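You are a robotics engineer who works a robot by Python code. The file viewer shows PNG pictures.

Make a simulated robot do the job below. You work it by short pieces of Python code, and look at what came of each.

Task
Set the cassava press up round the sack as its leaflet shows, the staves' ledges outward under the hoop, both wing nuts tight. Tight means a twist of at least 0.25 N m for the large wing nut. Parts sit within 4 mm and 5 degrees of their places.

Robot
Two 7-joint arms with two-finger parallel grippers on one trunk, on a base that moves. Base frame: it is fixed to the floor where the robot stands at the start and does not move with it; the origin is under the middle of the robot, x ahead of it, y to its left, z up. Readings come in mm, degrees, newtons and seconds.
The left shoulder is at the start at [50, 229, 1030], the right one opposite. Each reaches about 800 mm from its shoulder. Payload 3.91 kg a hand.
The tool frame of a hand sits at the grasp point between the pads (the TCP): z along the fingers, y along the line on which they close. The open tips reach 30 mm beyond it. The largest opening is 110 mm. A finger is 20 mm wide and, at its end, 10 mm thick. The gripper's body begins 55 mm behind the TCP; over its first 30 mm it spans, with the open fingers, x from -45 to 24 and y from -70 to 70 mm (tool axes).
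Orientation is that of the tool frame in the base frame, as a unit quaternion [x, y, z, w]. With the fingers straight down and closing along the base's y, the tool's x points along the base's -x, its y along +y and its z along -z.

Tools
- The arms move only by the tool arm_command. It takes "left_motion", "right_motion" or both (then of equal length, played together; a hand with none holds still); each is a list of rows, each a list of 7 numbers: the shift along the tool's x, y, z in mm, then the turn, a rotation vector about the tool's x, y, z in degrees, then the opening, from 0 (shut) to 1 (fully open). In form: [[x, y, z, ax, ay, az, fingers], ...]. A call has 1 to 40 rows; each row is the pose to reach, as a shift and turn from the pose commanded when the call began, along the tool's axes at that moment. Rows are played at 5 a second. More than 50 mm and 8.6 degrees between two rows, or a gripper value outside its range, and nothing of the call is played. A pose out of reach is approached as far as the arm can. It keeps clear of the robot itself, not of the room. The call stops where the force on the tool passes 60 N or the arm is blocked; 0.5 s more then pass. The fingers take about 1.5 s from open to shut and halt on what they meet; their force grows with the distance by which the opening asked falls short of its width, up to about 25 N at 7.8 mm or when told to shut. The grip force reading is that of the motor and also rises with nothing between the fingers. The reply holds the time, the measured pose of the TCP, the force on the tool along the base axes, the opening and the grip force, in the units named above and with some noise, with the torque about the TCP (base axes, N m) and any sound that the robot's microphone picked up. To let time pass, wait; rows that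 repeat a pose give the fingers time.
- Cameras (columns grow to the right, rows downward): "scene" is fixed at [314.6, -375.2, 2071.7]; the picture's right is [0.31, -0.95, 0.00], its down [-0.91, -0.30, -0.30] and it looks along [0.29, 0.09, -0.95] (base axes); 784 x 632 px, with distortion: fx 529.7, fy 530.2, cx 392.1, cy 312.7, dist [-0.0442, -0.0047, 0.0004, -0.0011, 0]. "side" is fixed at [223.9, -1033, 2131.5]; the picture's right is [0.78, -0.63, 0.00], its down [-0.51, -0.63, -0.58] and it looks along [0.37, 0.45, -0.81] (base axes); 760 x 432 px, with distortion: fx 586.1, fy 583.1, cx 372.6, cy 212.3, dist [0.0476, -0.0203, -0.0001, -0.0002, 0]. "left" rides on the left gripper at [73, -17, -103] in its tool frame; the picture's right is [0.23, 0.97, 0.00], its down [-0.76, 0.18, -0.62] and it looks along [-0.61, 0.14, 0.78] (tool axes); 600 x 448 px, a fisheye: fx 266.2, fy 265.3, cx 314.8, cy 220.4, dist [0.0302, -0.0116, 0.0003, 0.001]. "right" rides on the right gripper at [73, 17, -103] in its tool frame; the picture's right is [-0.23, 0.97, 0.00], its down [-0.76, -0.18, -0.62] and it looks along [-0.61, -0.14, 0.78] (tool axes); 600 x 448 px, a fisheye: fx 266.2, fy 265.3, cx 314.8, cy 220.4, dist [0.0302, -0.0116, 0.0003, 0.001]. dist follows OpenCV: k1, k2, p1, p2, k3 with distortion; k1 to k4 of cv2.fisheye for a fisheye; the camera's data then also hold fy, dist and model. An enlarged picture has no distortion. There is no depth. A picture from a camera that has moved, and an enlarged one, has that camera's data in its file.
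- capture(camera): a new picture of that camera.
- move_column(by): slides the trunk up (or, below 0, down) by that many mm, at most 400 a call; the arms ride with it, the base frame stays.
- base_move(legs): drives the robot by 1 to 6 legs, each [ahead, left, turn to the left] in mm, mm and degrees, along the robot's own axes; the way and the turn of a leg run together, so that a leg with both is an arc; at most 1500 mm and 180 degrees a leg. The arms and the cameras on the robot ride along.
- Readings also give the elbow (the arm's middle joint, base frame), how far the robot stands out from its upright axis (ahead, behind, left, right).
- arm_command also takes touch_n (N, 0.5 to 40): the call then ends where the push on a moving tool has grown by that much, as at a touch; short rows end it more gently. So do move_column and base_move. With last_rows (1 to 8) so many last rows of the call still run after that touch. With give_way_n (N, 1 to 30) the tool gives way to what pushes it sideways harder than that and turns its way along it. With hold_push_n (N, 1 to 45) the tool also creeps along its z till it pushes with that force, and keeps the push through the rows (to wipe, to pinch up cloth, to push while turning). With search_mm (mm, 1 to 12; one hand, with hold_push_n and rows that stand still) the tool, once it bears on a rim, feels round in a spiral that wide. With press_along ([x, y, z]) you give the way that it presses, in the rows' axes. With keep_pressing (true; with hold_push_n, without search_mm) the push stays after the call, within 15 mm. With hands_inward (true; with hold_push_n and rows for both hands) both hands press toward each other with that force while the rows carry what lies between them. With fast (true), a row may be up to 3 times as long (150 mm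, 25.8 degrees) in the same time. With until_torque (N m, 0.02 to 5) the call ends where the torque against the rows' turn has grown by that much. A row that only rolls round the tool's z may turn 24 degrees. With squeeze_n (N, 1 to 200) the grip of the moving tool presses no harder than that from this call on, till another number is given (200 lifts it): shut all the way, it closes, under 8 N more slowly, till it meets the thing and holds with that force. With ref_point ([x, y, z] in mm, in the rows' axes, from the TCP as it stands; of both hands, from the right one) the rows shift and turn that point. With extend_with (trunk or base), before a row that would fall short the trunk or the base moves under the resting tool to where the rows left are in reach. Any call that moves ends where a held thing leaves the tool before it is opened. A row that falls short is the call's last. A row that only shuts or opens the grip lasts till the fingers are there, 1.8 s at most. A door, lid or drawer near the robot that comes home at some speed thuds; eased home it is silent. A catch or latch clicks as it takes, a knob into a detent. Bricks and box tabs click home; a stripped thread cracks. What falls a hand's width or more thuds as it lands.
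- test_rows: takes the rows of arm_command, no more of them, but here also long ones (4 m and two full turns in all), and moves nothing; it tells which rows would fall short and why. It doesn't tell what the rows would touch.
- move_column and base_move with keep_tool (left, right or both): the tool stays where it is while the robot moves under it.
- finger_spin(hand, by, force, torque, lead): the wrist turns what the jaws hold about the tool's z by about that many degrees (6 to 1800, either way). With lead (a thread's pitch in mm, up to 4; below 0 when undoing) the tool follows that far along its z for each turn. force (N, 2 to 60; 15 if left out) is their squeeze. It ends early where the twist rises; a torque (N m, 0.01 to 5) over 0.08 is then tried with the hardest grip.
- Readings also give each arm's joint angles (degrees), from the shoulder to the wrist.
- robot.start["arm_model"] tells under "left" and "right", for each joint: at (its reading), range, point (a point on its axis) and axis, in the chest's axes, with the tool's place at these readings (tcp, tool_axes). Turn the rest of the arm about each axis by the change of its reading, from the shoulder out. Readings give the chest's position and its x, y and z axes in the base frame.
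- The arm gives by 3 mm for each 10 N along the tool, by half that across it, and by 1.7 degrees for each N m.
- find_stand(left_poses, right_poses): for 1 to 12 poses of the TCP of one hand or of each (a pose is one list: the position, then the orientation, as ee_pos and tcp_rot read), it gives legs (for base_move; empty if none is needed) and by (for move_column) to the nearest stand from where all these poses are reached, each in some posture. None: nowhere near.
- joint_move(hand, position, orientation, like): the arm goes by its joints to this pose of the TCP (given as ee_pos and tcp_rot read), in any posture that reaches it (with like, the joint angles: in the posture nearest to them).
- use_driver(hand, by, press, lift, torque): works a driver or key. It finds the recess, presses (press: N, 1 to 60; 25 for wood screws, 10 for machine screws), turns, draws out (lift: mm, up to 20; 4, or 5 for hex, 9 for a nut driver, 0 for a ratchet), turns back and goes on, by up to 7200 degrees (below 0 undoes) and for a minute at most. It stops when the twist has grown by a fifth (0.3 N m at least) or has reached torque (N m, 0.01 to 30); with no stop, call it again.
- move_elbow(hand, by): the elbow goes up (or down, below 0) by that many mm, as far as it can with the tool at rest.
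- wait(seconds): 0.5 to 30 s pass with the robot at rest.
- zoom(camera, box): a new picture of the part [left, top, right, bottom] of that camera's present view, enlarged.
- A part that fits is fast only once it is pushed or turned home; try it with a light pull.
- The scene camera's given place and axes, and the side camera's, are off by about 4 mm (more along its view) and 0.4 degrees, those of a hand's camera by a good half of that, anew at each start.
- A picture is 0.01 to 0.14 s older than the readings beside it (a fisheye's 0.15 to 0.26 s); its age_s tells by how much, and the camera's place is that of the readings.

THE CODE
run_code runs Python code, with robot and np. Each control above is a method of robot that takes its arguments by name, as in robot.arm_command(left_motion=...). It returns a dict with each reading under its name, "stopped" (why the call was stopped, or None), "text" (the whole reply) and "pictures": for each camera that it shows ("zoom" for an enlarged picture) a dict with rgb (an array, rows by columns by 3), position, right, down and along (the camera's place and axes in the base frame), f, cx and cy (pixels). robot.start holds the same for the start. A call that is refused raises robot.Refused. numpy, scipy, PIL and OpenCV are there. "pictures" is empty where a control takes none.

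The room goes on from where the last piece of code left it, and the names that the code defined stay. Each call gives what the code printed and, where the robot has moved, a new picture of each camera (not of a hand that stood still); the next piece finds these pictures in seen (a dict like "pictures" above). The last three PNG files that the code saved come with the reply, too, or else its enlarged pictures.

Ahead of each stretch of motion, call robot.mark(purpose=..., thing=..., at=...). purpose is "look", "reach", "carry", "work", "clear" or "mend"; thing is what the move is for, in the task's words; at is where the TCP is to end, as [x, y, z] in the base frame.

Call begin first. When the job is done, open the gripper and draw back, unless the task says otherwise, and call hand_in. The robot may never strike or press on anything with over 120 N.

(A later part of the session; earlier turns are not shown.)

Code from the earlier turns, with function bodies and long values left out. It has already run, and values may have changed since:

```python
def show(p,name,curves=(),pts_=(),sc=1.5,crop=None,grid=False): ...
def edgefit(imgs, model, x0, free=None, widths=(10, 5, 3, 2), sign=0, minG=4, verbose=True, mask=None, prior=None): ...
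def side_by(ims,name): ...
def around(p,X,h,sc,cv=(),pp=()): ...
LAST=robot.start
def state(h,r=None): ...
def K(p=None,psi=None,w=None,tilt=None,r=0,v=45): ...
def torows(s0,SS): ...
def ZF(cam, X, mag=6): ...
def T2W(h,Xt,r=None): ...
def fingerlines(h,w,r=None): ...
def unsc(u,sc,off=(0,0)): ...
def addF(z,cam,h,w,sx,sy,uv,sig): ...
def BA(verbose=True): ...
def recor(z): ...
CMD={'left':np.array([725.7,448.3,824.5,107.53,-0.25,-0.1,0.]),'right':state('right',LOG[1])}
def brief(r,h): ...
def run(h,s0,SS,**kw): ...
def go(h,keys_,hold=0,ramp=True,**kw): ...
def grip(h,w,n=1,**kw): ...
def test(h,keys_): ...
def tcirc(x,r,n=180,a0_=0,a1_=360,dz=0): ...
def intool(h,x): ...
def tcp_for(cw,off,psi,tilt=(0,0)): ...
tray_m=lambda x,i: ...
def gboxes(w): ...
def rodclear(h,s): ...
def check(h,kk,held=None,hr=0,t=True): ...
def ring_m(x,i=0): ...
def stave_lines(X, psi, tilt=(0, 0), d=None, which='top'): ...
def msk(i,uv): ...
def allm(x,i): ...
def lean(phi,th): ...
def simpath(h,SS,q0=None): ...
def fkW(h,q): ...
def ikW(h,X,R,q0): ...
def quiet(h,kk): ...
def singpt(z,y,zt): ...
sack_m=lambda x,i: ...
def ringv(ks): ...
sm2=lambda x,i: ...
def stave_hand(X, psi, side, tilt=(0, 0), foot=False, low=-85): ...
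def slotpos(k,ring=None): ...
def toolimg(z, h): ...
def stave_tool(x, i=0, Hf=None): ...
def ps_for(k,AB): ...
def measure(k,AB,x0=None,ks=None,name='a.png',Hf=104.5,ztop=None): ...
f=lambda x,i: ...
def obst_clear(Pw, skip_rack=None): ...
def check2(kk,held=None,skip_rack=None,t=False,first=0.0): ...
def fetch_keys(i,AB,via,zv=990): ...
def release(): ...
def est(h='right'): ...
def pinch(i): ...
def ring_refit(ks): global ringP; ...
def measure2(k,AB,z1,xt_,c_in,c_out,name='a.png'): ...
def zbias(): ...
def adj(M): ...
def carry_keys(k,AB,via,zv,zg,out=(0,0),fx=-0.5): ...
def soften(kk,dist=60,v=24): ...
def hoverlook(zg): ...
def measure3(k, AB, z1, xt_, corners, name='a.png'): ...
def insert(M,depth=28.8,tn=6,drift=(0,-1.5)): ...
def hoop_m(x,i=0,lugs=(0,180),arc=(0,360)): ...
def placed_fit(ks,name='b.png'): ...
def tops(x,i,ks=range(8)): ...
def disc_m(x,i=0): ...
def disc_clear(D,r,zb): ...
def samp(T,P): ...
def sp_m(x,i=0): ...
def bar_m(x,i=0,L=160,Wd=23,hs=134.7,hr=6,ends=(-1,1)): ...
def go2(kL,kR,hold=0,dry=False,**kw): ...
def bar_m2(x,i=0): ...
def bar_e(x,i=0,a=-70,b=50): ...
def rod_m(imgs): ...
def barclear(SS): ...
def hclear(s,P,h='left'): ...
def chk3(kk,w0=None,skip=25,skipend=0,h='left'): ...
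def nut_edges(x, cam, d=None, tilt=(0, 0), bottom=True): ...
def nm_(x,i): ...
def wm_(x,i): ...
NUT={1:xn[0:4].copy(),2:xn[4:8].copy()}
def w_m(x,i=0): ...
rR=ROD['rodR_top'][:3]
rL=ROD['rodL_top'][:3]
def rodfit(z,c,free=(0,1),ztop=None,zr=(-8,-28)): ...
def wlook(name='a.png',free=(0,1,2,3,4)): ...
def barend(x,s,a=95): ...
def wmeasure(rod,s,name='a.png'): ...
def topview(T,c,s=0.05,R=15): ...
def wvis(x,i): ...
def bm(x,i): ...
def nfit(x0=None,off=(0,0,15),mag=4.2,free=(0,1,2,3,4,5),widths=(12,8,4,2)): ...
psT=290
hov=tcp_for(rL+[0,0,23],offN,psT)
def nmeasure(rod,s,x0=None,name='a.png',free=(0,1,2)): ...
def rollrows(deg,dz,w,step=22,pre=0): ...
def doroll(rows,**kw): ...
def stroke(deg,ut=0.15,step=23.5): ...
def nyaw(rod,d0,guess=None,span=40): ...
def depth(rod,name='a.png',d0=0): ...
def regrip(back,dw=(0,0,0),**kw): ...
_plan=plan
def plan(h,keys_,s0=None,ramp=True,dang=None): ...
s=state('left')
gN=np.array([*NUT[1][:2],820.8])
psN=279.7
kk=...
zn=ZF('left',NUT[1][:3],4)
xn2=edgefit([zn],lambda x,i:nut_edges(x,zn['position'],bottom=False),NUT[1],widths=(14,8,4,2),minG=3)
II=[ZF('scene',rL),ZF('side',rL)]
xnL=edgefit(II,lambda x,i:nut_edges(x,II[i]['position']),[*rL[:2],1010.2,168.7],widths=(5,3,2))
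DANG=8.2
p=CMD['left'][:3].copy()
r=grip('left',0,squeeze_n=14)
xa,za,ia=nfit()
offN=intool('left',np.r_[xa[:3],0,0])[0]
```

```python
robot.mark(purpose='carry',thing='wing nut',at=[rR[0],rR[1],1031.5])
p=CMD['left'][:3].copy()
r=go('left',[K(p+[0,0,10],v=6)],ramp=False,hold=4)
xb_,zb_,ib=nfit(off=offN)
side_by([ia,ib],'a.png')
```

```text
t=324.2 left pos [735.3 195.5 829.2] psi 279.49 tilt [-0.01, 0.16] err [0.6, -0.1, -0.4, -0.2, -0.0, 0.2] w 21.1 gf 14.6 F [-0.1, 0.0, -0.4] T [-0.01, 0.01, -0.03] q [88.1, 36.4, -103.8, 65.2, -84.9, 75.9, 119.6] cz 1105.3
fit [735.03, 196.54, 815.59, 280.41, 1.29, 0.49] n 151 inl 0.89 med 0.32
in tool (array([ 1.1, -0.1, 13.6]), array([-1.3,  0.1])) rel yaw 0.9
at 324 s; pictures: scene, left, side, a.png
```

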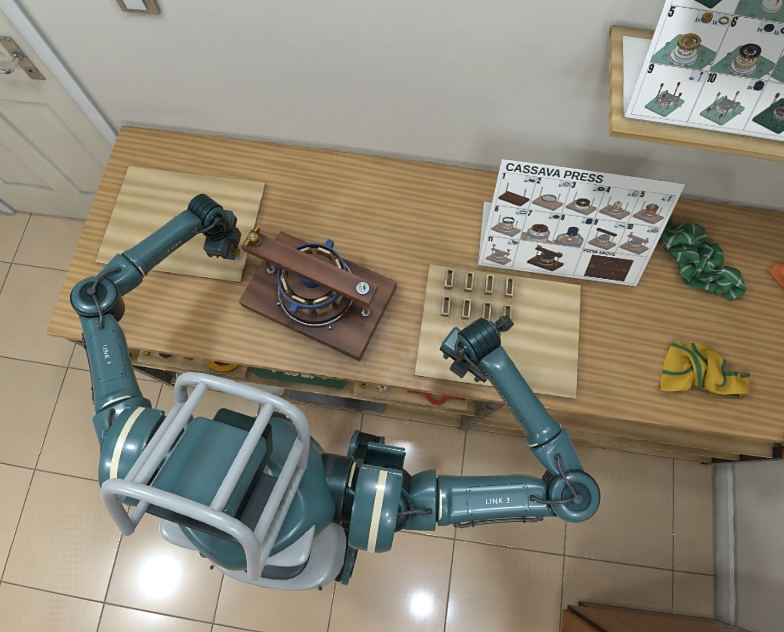

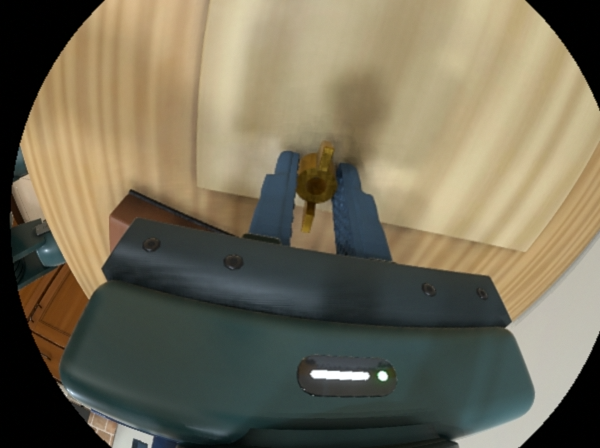

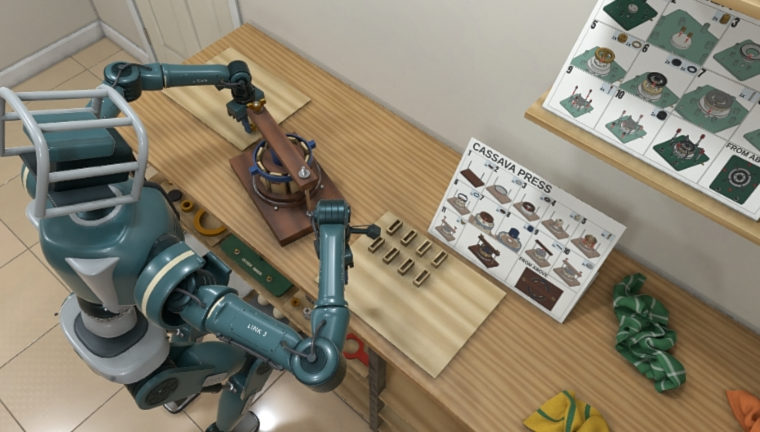

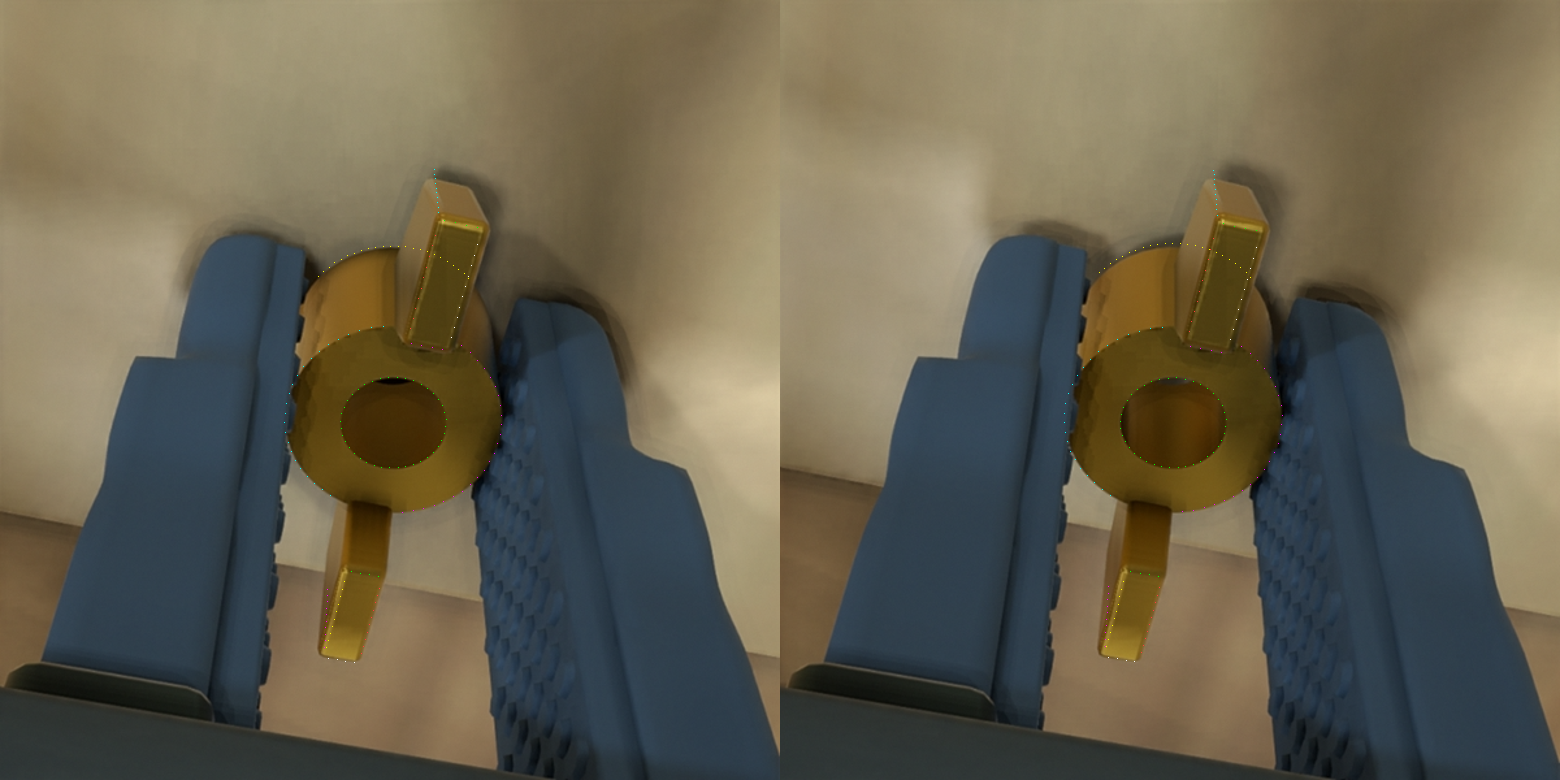

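```python
offN=np.array([0.9,0,14.0]); p=CMD['left'][:3].copy(); psT=283
hov=tcp_for(rR+[0,0,23],offN,psT); print(hov)
kk=[K([728,190,1080],psi=281,r=75,v=32),K(hov+[0,0,26],psi=psT,r=20,v=38),K(hov,v=12)]
assert chk3(kk,skip=0,skipend=15)
r=go('left',kk,hold=2)
xh_,xf_,z,II=nmeasure(rR,-1)
```

```text
[ 678.8 -194.6 1052.1]
bar 44.4 box 1 [732. 194. 923. 280.] | rod 32.7 box 4 [ 681. -177. 1078.  283.] | hoop 117.3 box 3 [ 684. -150. 1078.  283.] | 21 every row is in reach
t=328.9 left pos [ 676.6 -195.7 1050.9] psi 282.66 tilt [0.0, 0.0] err [-2.2, -1.1, -1.2, -0.3, 0.0, 0.0] w 21.1 gf 15.0 F [0.4, 0.6, -0.2] T [-0.01, 0.01, 0.0] q [110.2, -7.5, -93.1, 61.0, -69.8, 94.7, 163.0] cz 1105.0
fit [676.51, -195.06, 1036.59, 282.27, 0.0, 0.0] n 138 inl 0.82 med 0.36
in tool (array([ 0.6,  0.1, 14.3]), array([0., 0.])) rel yaw -0.4
fit [676.81, -194.65, 1037.25, 282.27] n 184 inl 0.92 med 0.26
hand [-2.  -1.3 21.4] fixed [-1.7 -0.9 22.1]
at 329 s; pictures: scene, left, side, a.png
```

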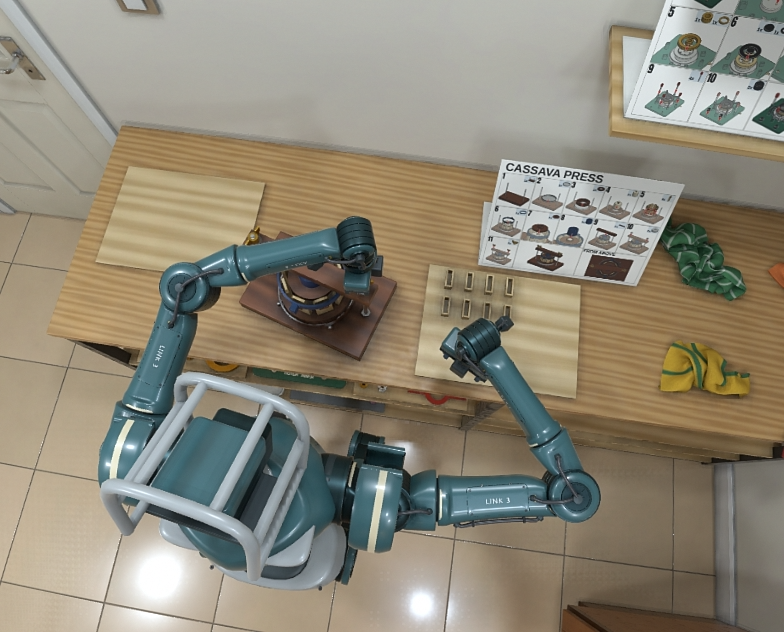

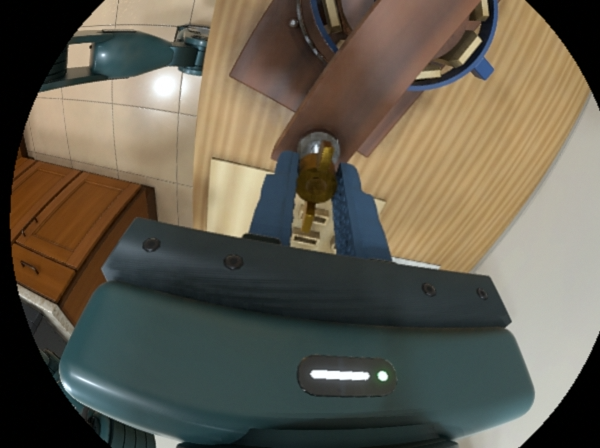

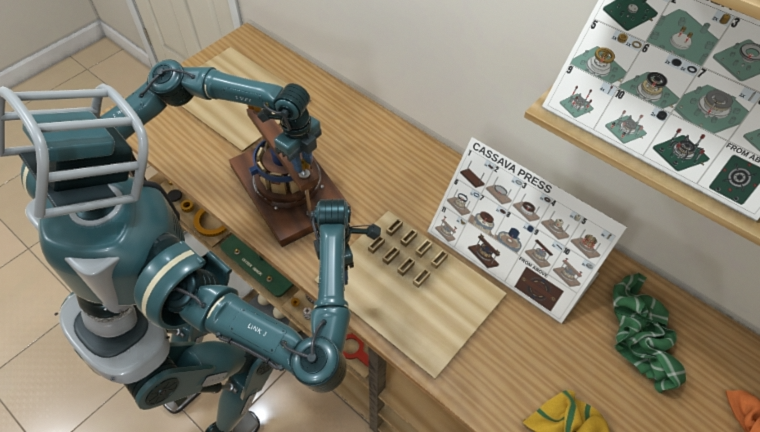

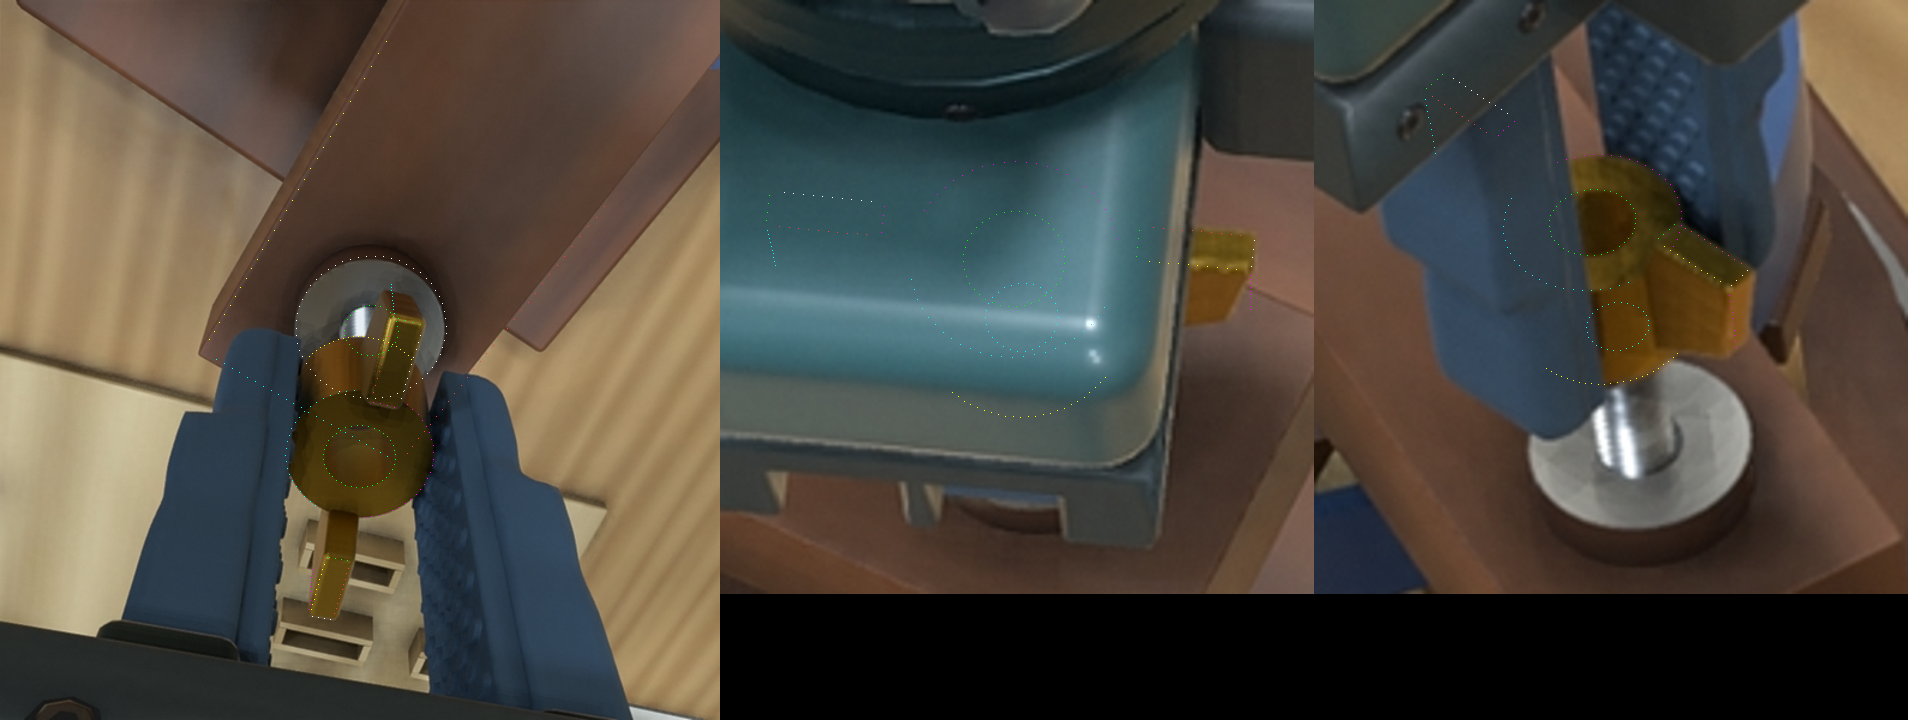

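```python
p=CMD['left'][:3].copy(); d=np.array([1.55,0.8,0])
r=go('left',[K(p+d+[0,0,-2.2],v=1.6),K(p+d+[0,0,-8],v=2.5),K(p+d+[0,0,-19],v=4),K(p+d+[0,0,-25.5],v=2)],ramp=False,touch_n=3)
xh_,xf_,z,II=nmeasure(rR,-1); print('nut bottom below rod top',18-(xf_[2]-rR[2]))
```

```text
(cmd reset) stopped in row 10 (left hand): the force on the tool changed by as much as was asked; the commanded pose now lies on the row's line, as far along as the tool got
t=331.4 left pos [ 677.6 -194.8 1029.9] psi 282.66 tilt [0.07, 0.09] err [0.0, 0.0, 0.0, 0.0, 0.0, 0.0] w 21.1 gf 14.7 F [0.5, -1.0, 0.6] T [-0.03, 0.03, -0.01] q [108.3, -7.0, -94.4, 62.6, -70.9, 92.6, 163.6] cz 1105.0
   ! stopped in row 10 (left hand): the force on the tool changed by as much as was asked; the commanded pose now lies on the row's line, as far along as the tool got
fit [677.62, -194.46, 1015.14, 283.28, 0.0, 0.0] n 144 inl 0.82 med 0.32
in tool (array([ 0.3,  0.1, 14.8]), array([ 0.1, -0.1])) rel yaw 0.6
fit [677.43, -194.28, 1017.31, 283.28] n 181 inl 0.82 med 0.47
hand [-0.9 -0.7 -0. ] fixed [-1.1 -0.5  2.2]
nut bottom below rod top 15.833097083783173
at 331 s; pictures: scene, left, side, a.png
```

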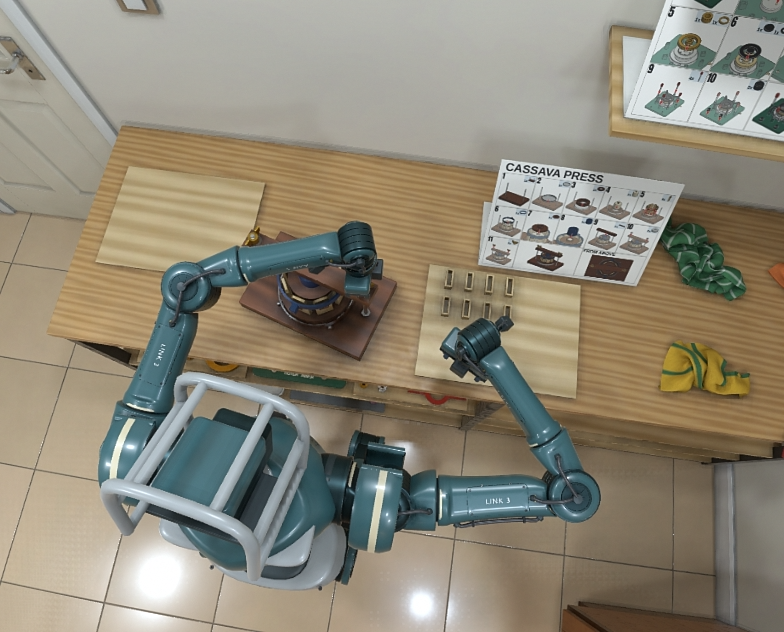

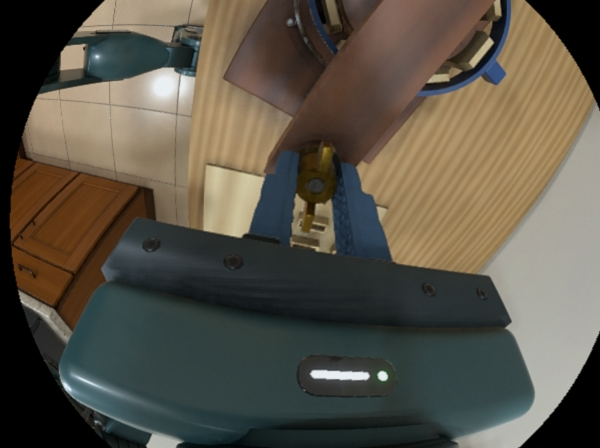

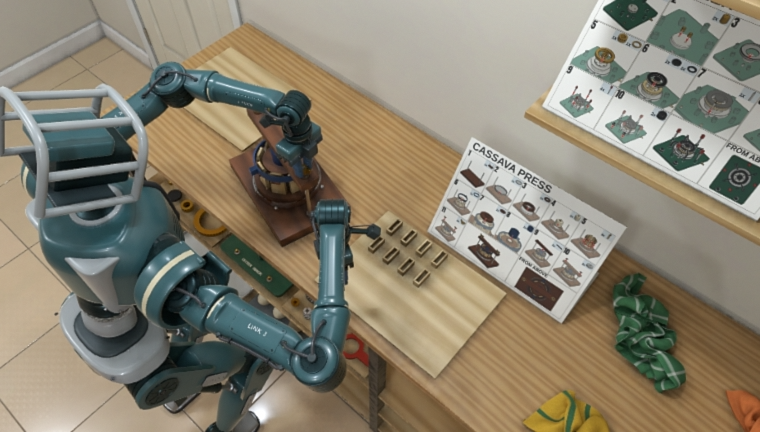

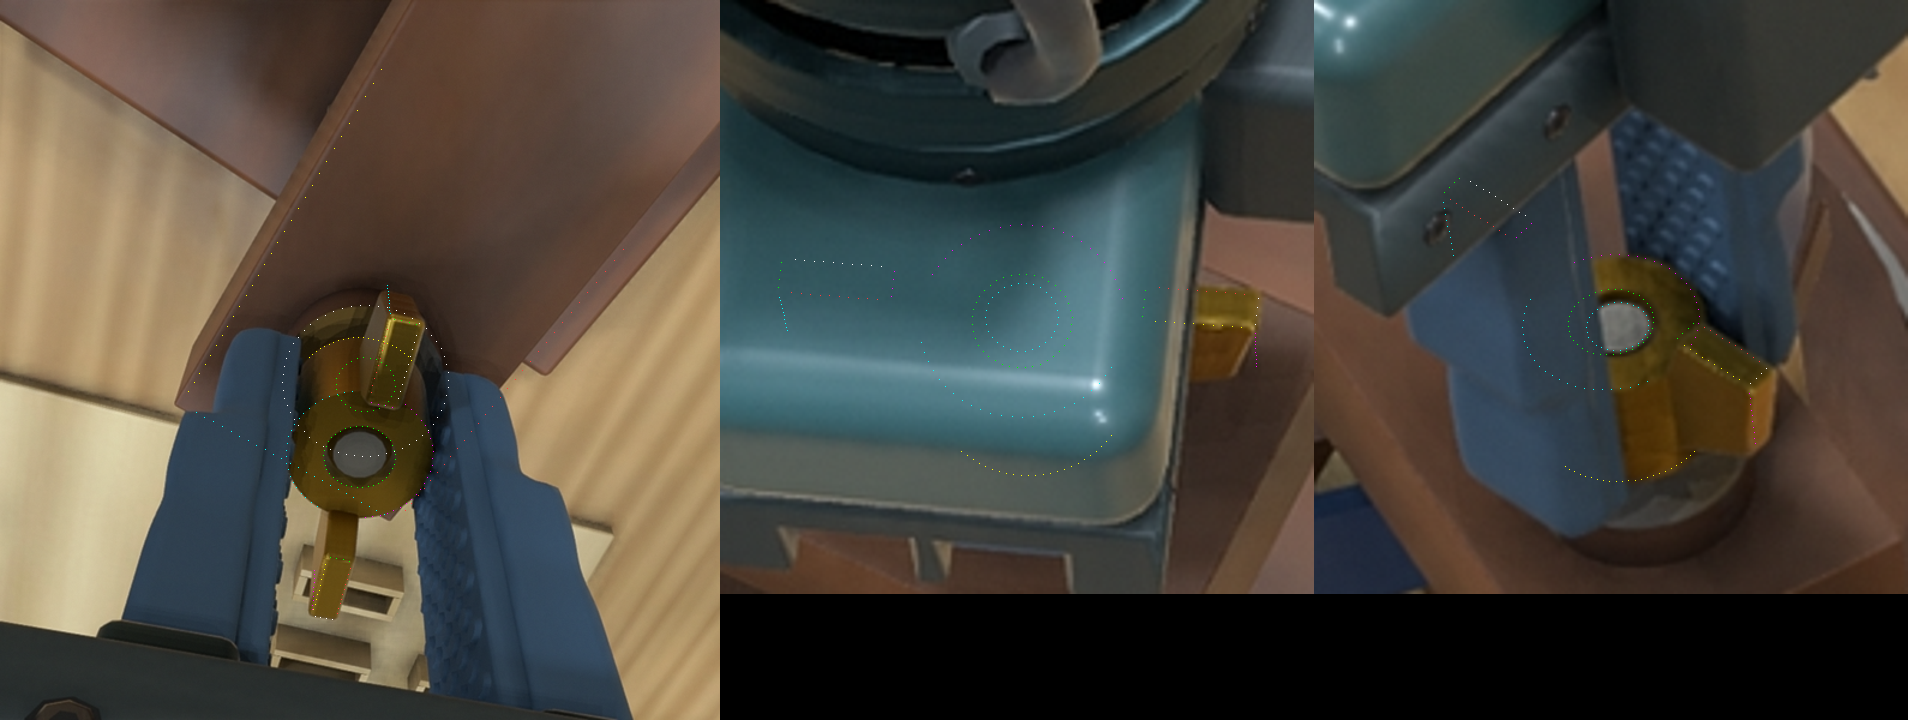

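```python
PJ=state('left')[3]-LAST['left_joint angles'][6]; print(PJ)
dd_,NH,rel=depth(rR,None,d0=-0.7)
robot.mark(purpose='work',thing='wing nut',at=[rR[0],rR[1],1026])
rows=rollrows(326,326/360*1.5,0,step=23.5,pre=0.3); assert 'every row' in robot.test_rows(left_motion=rows)['text']
r=doroll(rows,until_torque=0.15,squeeze_n=200); assert not r['stopped']
dd_,NH,rel=depth(rR,'a.png',d0=0.7)
```

```text
119.06249253817501
tip above hub [-0.8  4. ] rel yaw 0.5 heading 103.2 nut in tool [ 0.7  0.  14.1]
t=334.9 left pos [ 679.1 -192.8 1029. ] psi -43.28 tilt [0.0, 0.0] err [1.5, 2.0, 0.8, 0.1, -0.1, -0.1] w 21.2 gf 24.1 F [-0.8, 0.1, -0.2] T [0.05, 0.04, 0.04] q [99.5, -7.3, -81.1, 62.7, -85.0, 101.1, -160.3] cz 1105.0
tip above hub [0.6 4. ] rel yaw 0.5 heading 137.2 nut in tool [ 0.5  0.  14.6]
at 335 s; pictures: scene, left, side, a.png
```

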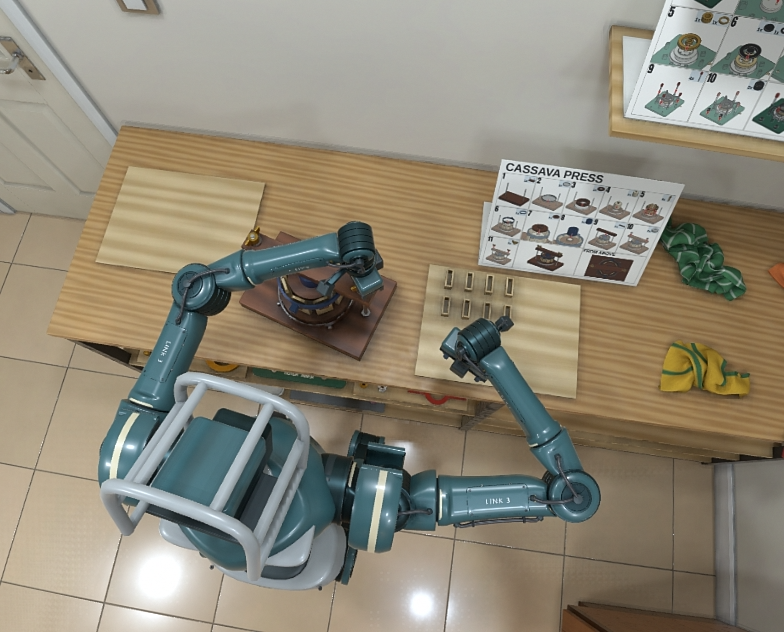

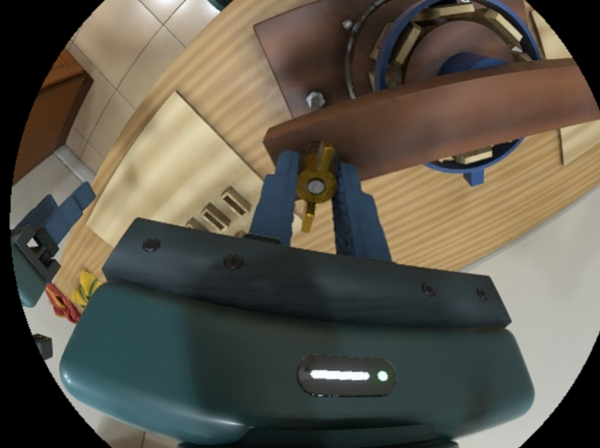

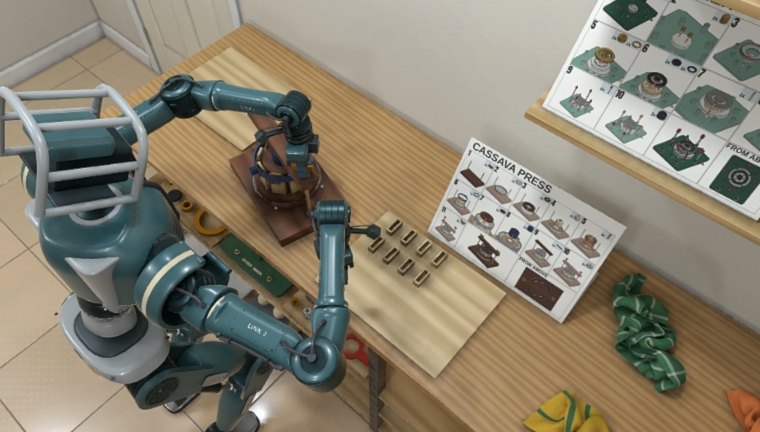

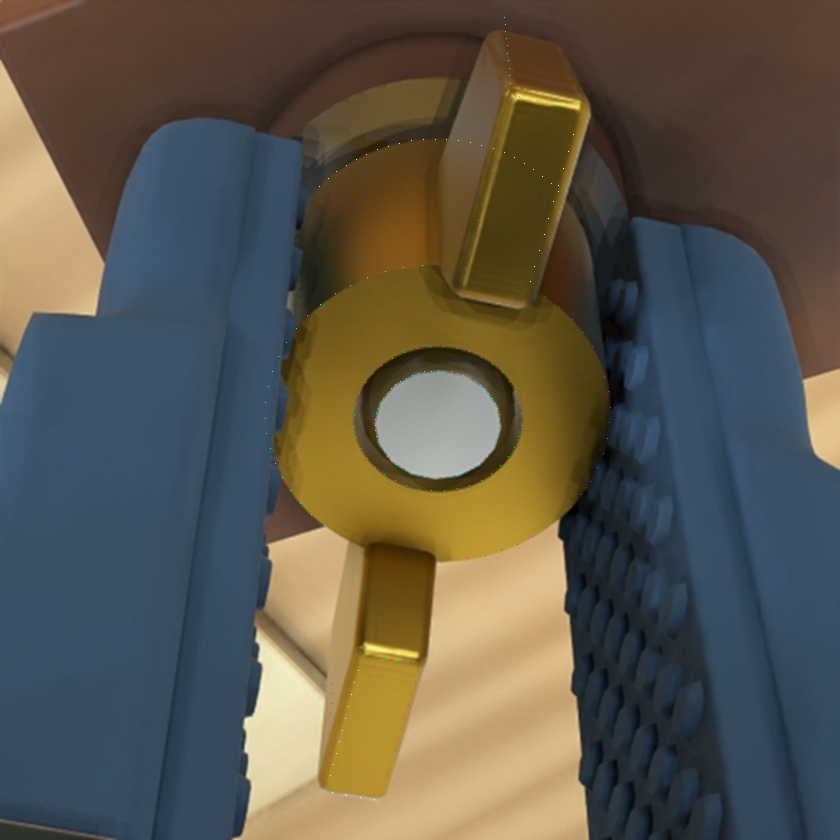

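```python
r=regrip(329,dw=(0,0,1.0)); print('  lateral',r['left_force'])
r=stroke(329); assert not r['stopped']
dd_,NH,rel=depth(rR,None,d0=2.0)
back=round(180+rel+29); r=regrip(back)
r=stroke(back); assert not r['stopped']
dd_,NH,rel=depth(rR,None,d0=3.0)
r=regrip(329)
r=stroke(329)
dd_,NH,rel=depth(rR,'a.png',d0=4.35)
```

```text
t=340.0 left pos [ 678.5 -194.3 1030.6] psi 285.69 tilt [0.07, 0.09] err [0.9, 0.5, 1.4, 0.0, -0.0, 0.0] w 20.5 gf 25.3 F [-1.3, 0.0, -0.1] T [-0.01, 0.06, 0.05] q [108.6, -7.1, -94.9, 62.5, -70.4, 92.3, 166.5] cz 1105.0
  lateral [-1.3, 0.0, -0.1]
t=343.5 left pos [ 679.2 -194.2 1028.6] psi -43.54 tilt [0.11, -0.04] err [1.6, 0.6, 0.7, -0.2, 0.0, -0.1] w 20.5 gf 25.0 F [-1.2, 0.9, 0.2] T [-0.03, 0.0, 0.02] q [99.5, -7.3, -81.2, 62.7, -85.0, 101.1, -160.6] cz 1105.0
tip above hub [1.9 4. ] rel yaw 31.5 heading 168.0 nut in tool [ 0.3  0.1 15.5]
t=348.0 left pos [ 679.6 -193.9 1028.5] psi 197.02 tilt [0.13, -0.1] err [2.0, 0.9, 0.6, 0.4, 0.1, -0.2] w 20.3 gf 24.9 F [-0.5, 0.5, 0.3] T [0.05, -0.01, 0.0] q [104.9, -6.9, -89.5, 62.6, -76.3, 95.7, 78.9] cz 1105.0
t=350.8 left pos [ 677.7 -193.1 1027.1] psi -43.18 tilt [0.0, 0.0] err [0.1, 1.7, 0.2, 0.2, -0.1, -0.1] w 19.9 gf 24.4 F [-2.7, 2.7, 0.7] T [0.01, 0.01, 0.07] q [99.5, -7.1, -81.3, 63.1, -84.9, 100.8, -160.1] cz 1105.0
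tip above hub [2.9 3.9] rel yaw -23.999999999999993 heading 112.8 nut in tool [-0.3 -0.  15. ]
t=355.7 left pos [ 678.  -194.2 1025.9] psi 285.85 tilt [0.09, -0.07] err [0.4, 0.6, -1.0, 0.2, 0.0, -0.2] w 21.3 gf 24.7 F [-2.4, 0.1, -0.1] T [0.01, -0.01, -0.01] q [107.6, -7.0, -93.9, 62.8, -71.8, 92.8, 167.0] cz 1104.7
t=359.8 left pos [ 678.5 -193.7 1026.6] psi -43.28 tilt [0.0, 0.0] err [0.9, 1.1, 1.1, 0.1, -0.1, -0.1] w 21.0 gf 24.8 F [-1.4, 1.2, 0.5] T [-0.08, -0.03, -0.04] q [99.2, -7.2, -81.2, 63.0, -85.2, 100.9, -160.2] cz 1104.7
tip above hub [4.5 4. ] rel yaw 8.0 heading 144.7 nut in tool [-0.1  0.2 15.8]
at 360 s; pictures: scene, left, side, a.png
```

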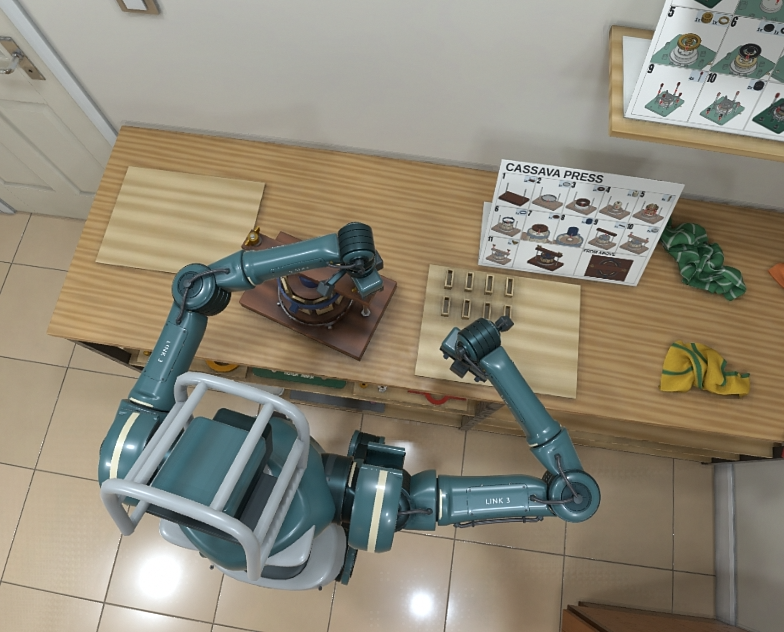

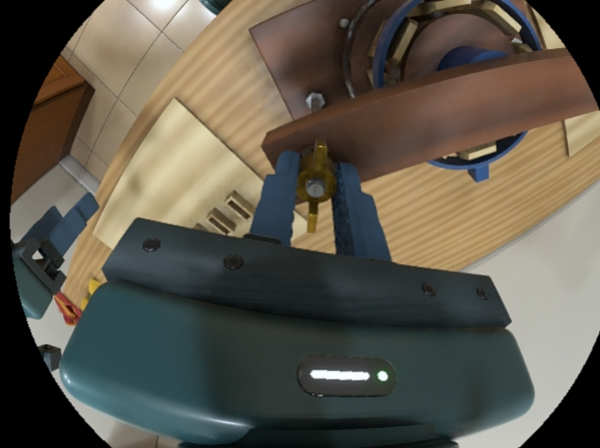

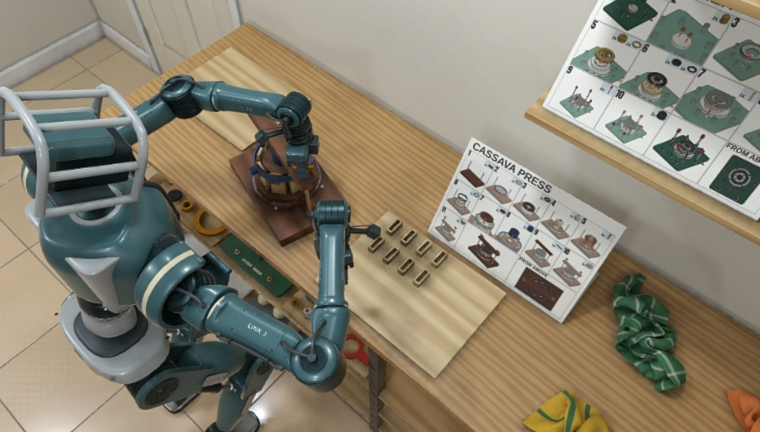

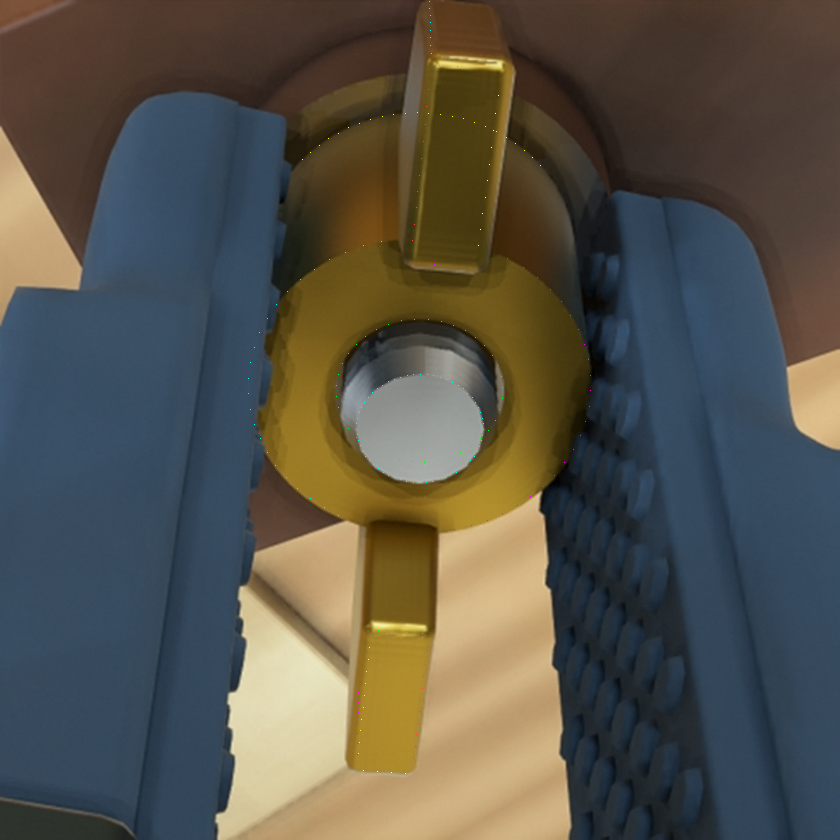

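```python
r=regrip(329,dw=(-0.2,0.1,0.3))
dd_,NH,rel=depth(rR,None,d0=4.4)
ang=np.cumsum([12]+[22]*6+[14,10]+[7]*22); print(ang[-1],len(ang))
rows=[[0,0,round(a/360*1.5,3),0,0,float(a),0] for a in ang]
assert 'every row' in robot.test_rows(left_motion=rows)['text']
r=doroll(rows,until_torque=0.2); print(r['text'][-420:])
dd_,NH,rel=depth(rR,'a.png',d0=5.3)
```

```text
t=365.2 left pos [ 678.5 -193.7 1027.1] psi 285.85 tilt [0.18, -0.14] err [1.1, 1.0, 1.3, 0.2, 0.1, -0.2] w 21.1 gf 24.9 F [-1.7, 0.1, -0.9] T [-0.01, 0.02, 0.02] q [107.3, -6.9, -93.4, 62.8, -72.3, 93.1, 167.1] cz 1104.7
tip above hub [2.6 4. ] rel yaw 37.0 heading 142.8 nut in tool [-0.8  0.3 16.4]
322 31
   (cmd reset)
t=373.8 left pos [ 678.9 -194.5 1026.6] psi -14.36 tilt [0.11, -0.01] err [0.0, 0.0, 0.0, 0.0, 0.0, 0.0] w 20.9 gf 24.3 F [-0.5, -0.2, 0.3] T [-0.02, -0.03, -0.16] q [99.6, -7.2, -81.7, 62.9, -84.7, 100.7, -131.3] cz 1104.7
   ! stopped in row 29 (left hand): the torque grew by the amount asked; the commanded pose is now the measured one
ow a turn about the tool's z of: [40.0, -320.0]
trunk travel left (down, up): [-325.0, 178.0]
robot x, y, heading: [204.6, -155.4, 8.4]
stands out: [511.0, 295.0, 295.0, 597.0]
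chest position: [206.4, -160.6, 1104.7]
chest axes: [[0.9895, 0.1442, 0.0], [-0.1442, 0.9895, 0.0], [0.0, 0.0, 1.0]]
stops so far: 1
stopped in row 29 (left hand): the torque grew by the amount asked; the commanded pose is now the measured one
tip above hub [5.5 4. ] rel yaw 37.0 heading 22.6 nut in tool [-0.1  0.2 16.8]
at 374 s; pictures: scene, left, side, a.png
```

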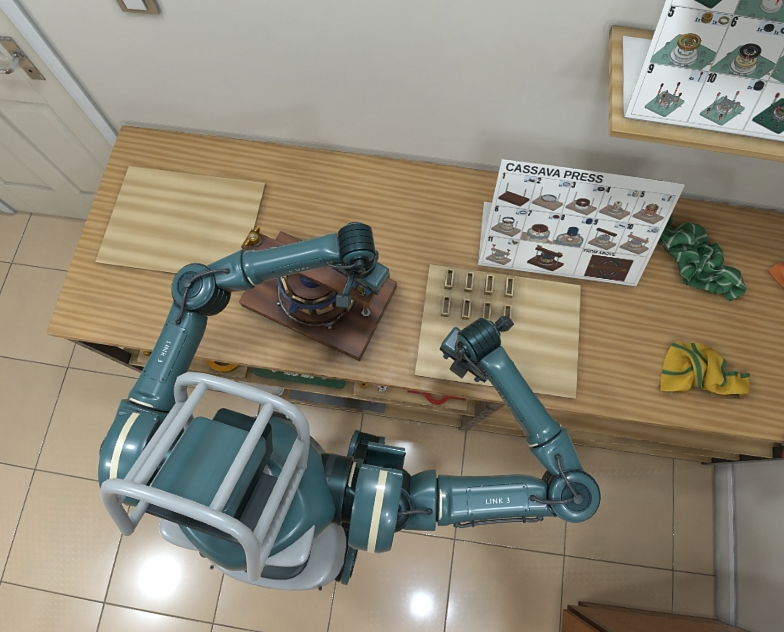

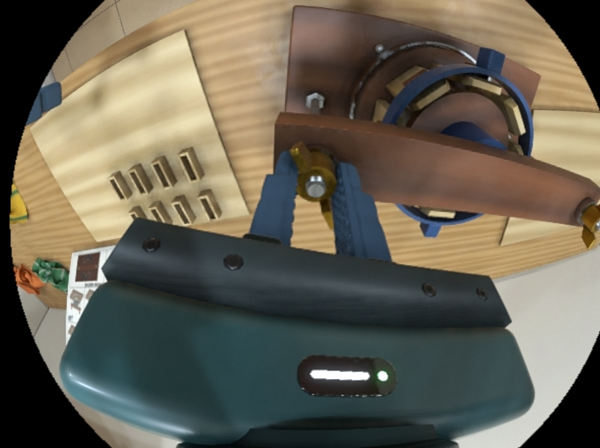

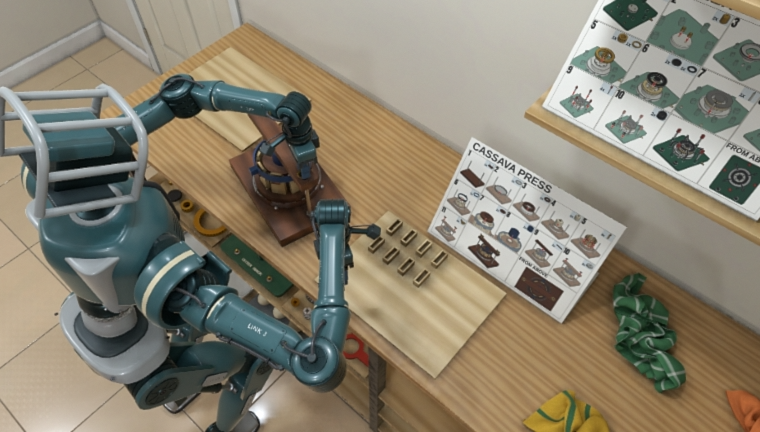

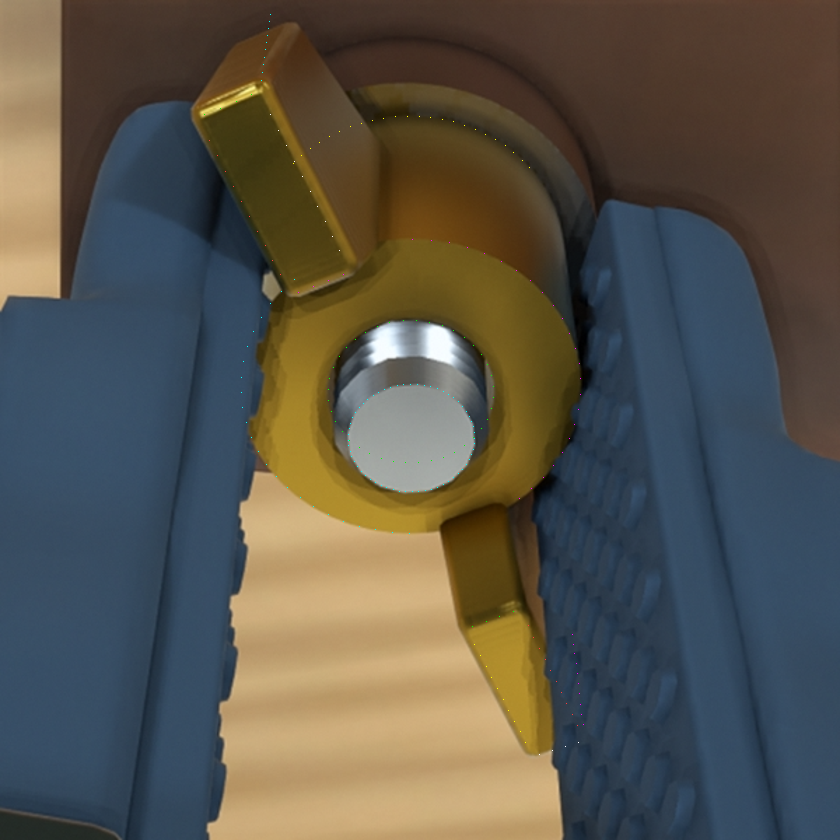

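```python
ang=list(np.arange(1,10)*3.8)+[34.2]*3
rows=[[0,0,round(a/360*1.5,3),0,0,float(a),0] for a in ang]
assert 'every row' in robot.test_rows(left_motion=rows)['text']
r=doroll(rows,until_torque=0.6); print(r['text'][-200:]); print([l for l in r['text'].split('\n') if 'mean' in l or 'torque' in l])
dd_,NH,rel=depth(rR,'a.png',d0=5.6)
```

```text
t=376.2 left pos [ 678.9 -194.5 1026.5] psi -48.01 tilt [0.15, 0.06] err [-0.0, -0.0, 0.0, 0.6, 0.0, 0.1] w 20.9 gf 24.4 F [1.6, -0.2, 0.8] T [-0.01, -0.01, 0.23] q [99.2, -7.2, -81.1, 63.1, -85.3, 101.1, -164.8] cz 1104.7
204.6, -155.4, 8.4]
stands out: [523.0, 295.0, 295.0, 597.0]
chest position: [206.6, -160.6, 1104.7]
chest axes: [[0.9895, 0.1442, -0.0003], [-0.1442, 0.9895, 0.0], [0.0003, 0.0, 1.0]]
stops so far: 1
['left_mean force: [2.57, -0.32, 0.33]', 'left_ft_torque: [-0.01, -0.01, 0.23]', 'right_mean force: [0.06, 0.12, -0.02]', 'right_ft_torque: [0.02, -0.01, 0.0]']
tip above hub [5.7 4. ] rel yaw 36.99999999999999 heading 169.0 nut in tool [-0.2  0.2 17. ]
at 376 s; pictures: scene, left, side, a.png
```

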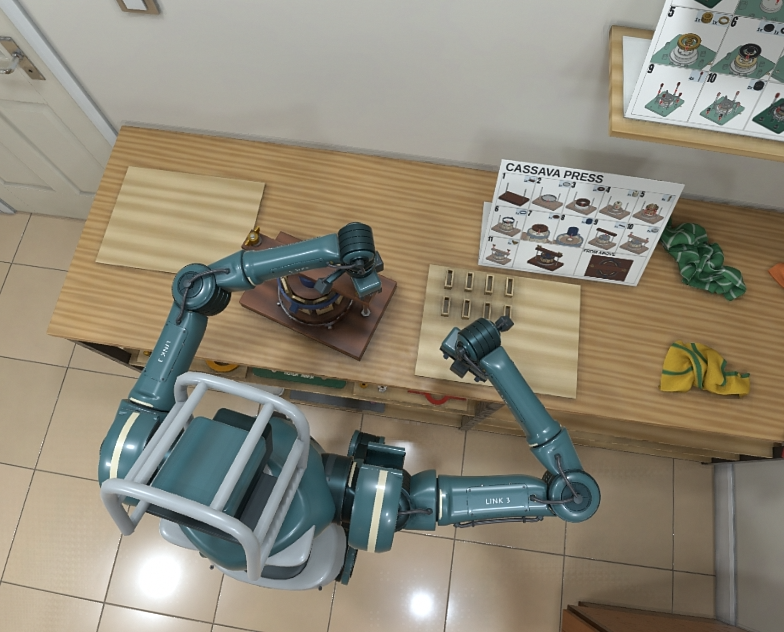

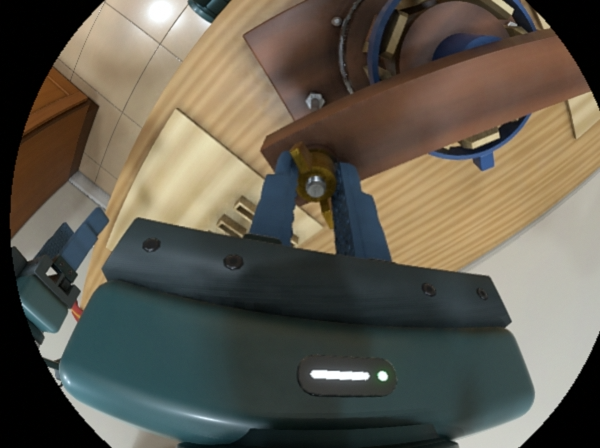

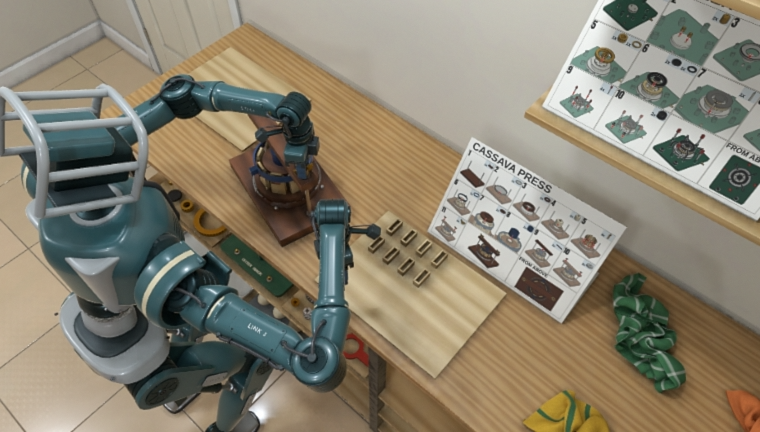

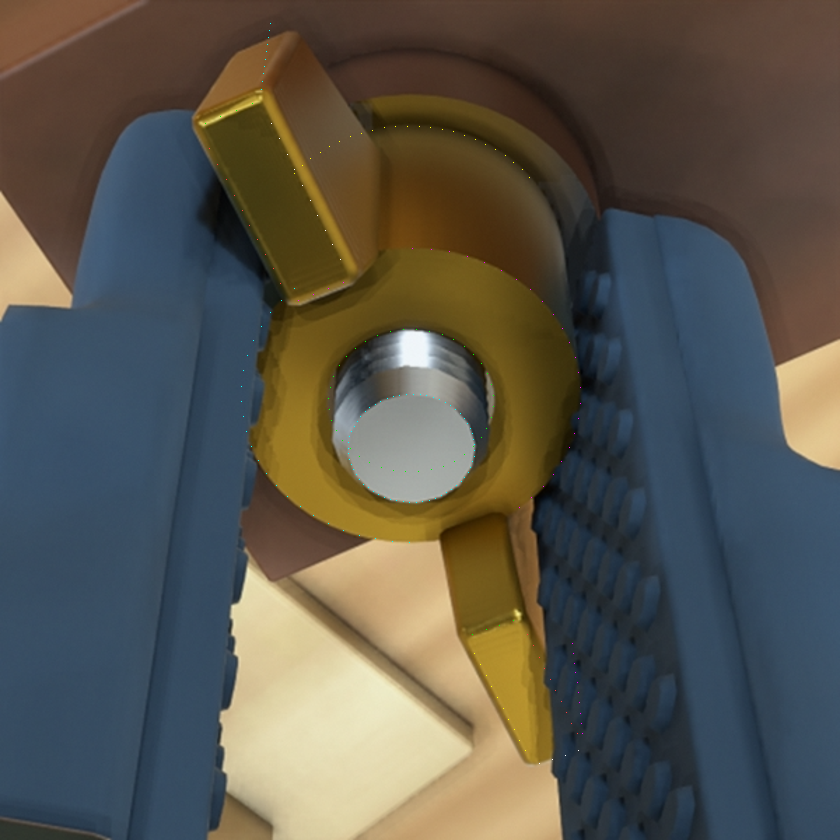

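```python
r=regrip(180,dw=(0.2,0,0))
ang=list(np.cumsum([4]+[7]*5+[5]*22))
rows=[[0,0,round(a/360*1.5,3),0,0,float(a),0] for a in ang]
assert 'every row' in robot.test_rows(left_motion=rows)['text']
ps0=state('left')[3]
r=doroll(rows,until_torque=0.4); print('turned',ps0-state('left')[3]); print(r['text'][-200:])
dd_,NH,rel=depth(rR,'a.png',d0=5.9)
```

```text
t=380.7 left pos [ 679.2 -194.7 1026.8] psi 131.69 tilt [0.05, 0.1] err [0.1, -0.2, 0.3, 0.3, -0.1, 0.1] w 21.0 gf 25.1 F [0.1, -1.6, 1.1] T [0.01, 0.03, 0.0] q [102.6, -7.1, -86.3, 62.5, -79.7, 97.8, 14.1] cz 1104.7
   (cmd reset)
t=383.0 left pos [ 679.1 -195.  1026.7] psi 107.73 tilt [0.16, 0.02] err [0.0, 0.0, 0.0, 0.0, 0.0, 0.0] w 21.0 gf 25.5 F [-0.3, -1.6, 0.4] T [-0.03, 0.02, -0.08] q [102.0, -7.1, -85.4, 62.6, -80.7, 98.4, -9.7] cz 1104.7
   ! stopped in row 5 (left hand): the torque grew by the amount asked; the commanded pose is now the measured one
turned 23.964568497845335
s: [[0.9896, 0.1442, 0.0], [-0.1442, 0.9896, 0.0001], [0.0, -0.0001, 1.0]]
stops so far: 1
stopped in row 5 (left hand): the torque grew by the amount asked; the commanded pose is now the measured one
tip above hub [5.7 3.9] rel yaw 35.5 heading 143.2 nut in tool [-0.8  0.3 17.5]
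at 383 s; pictures: scene, left, side, a.png
```

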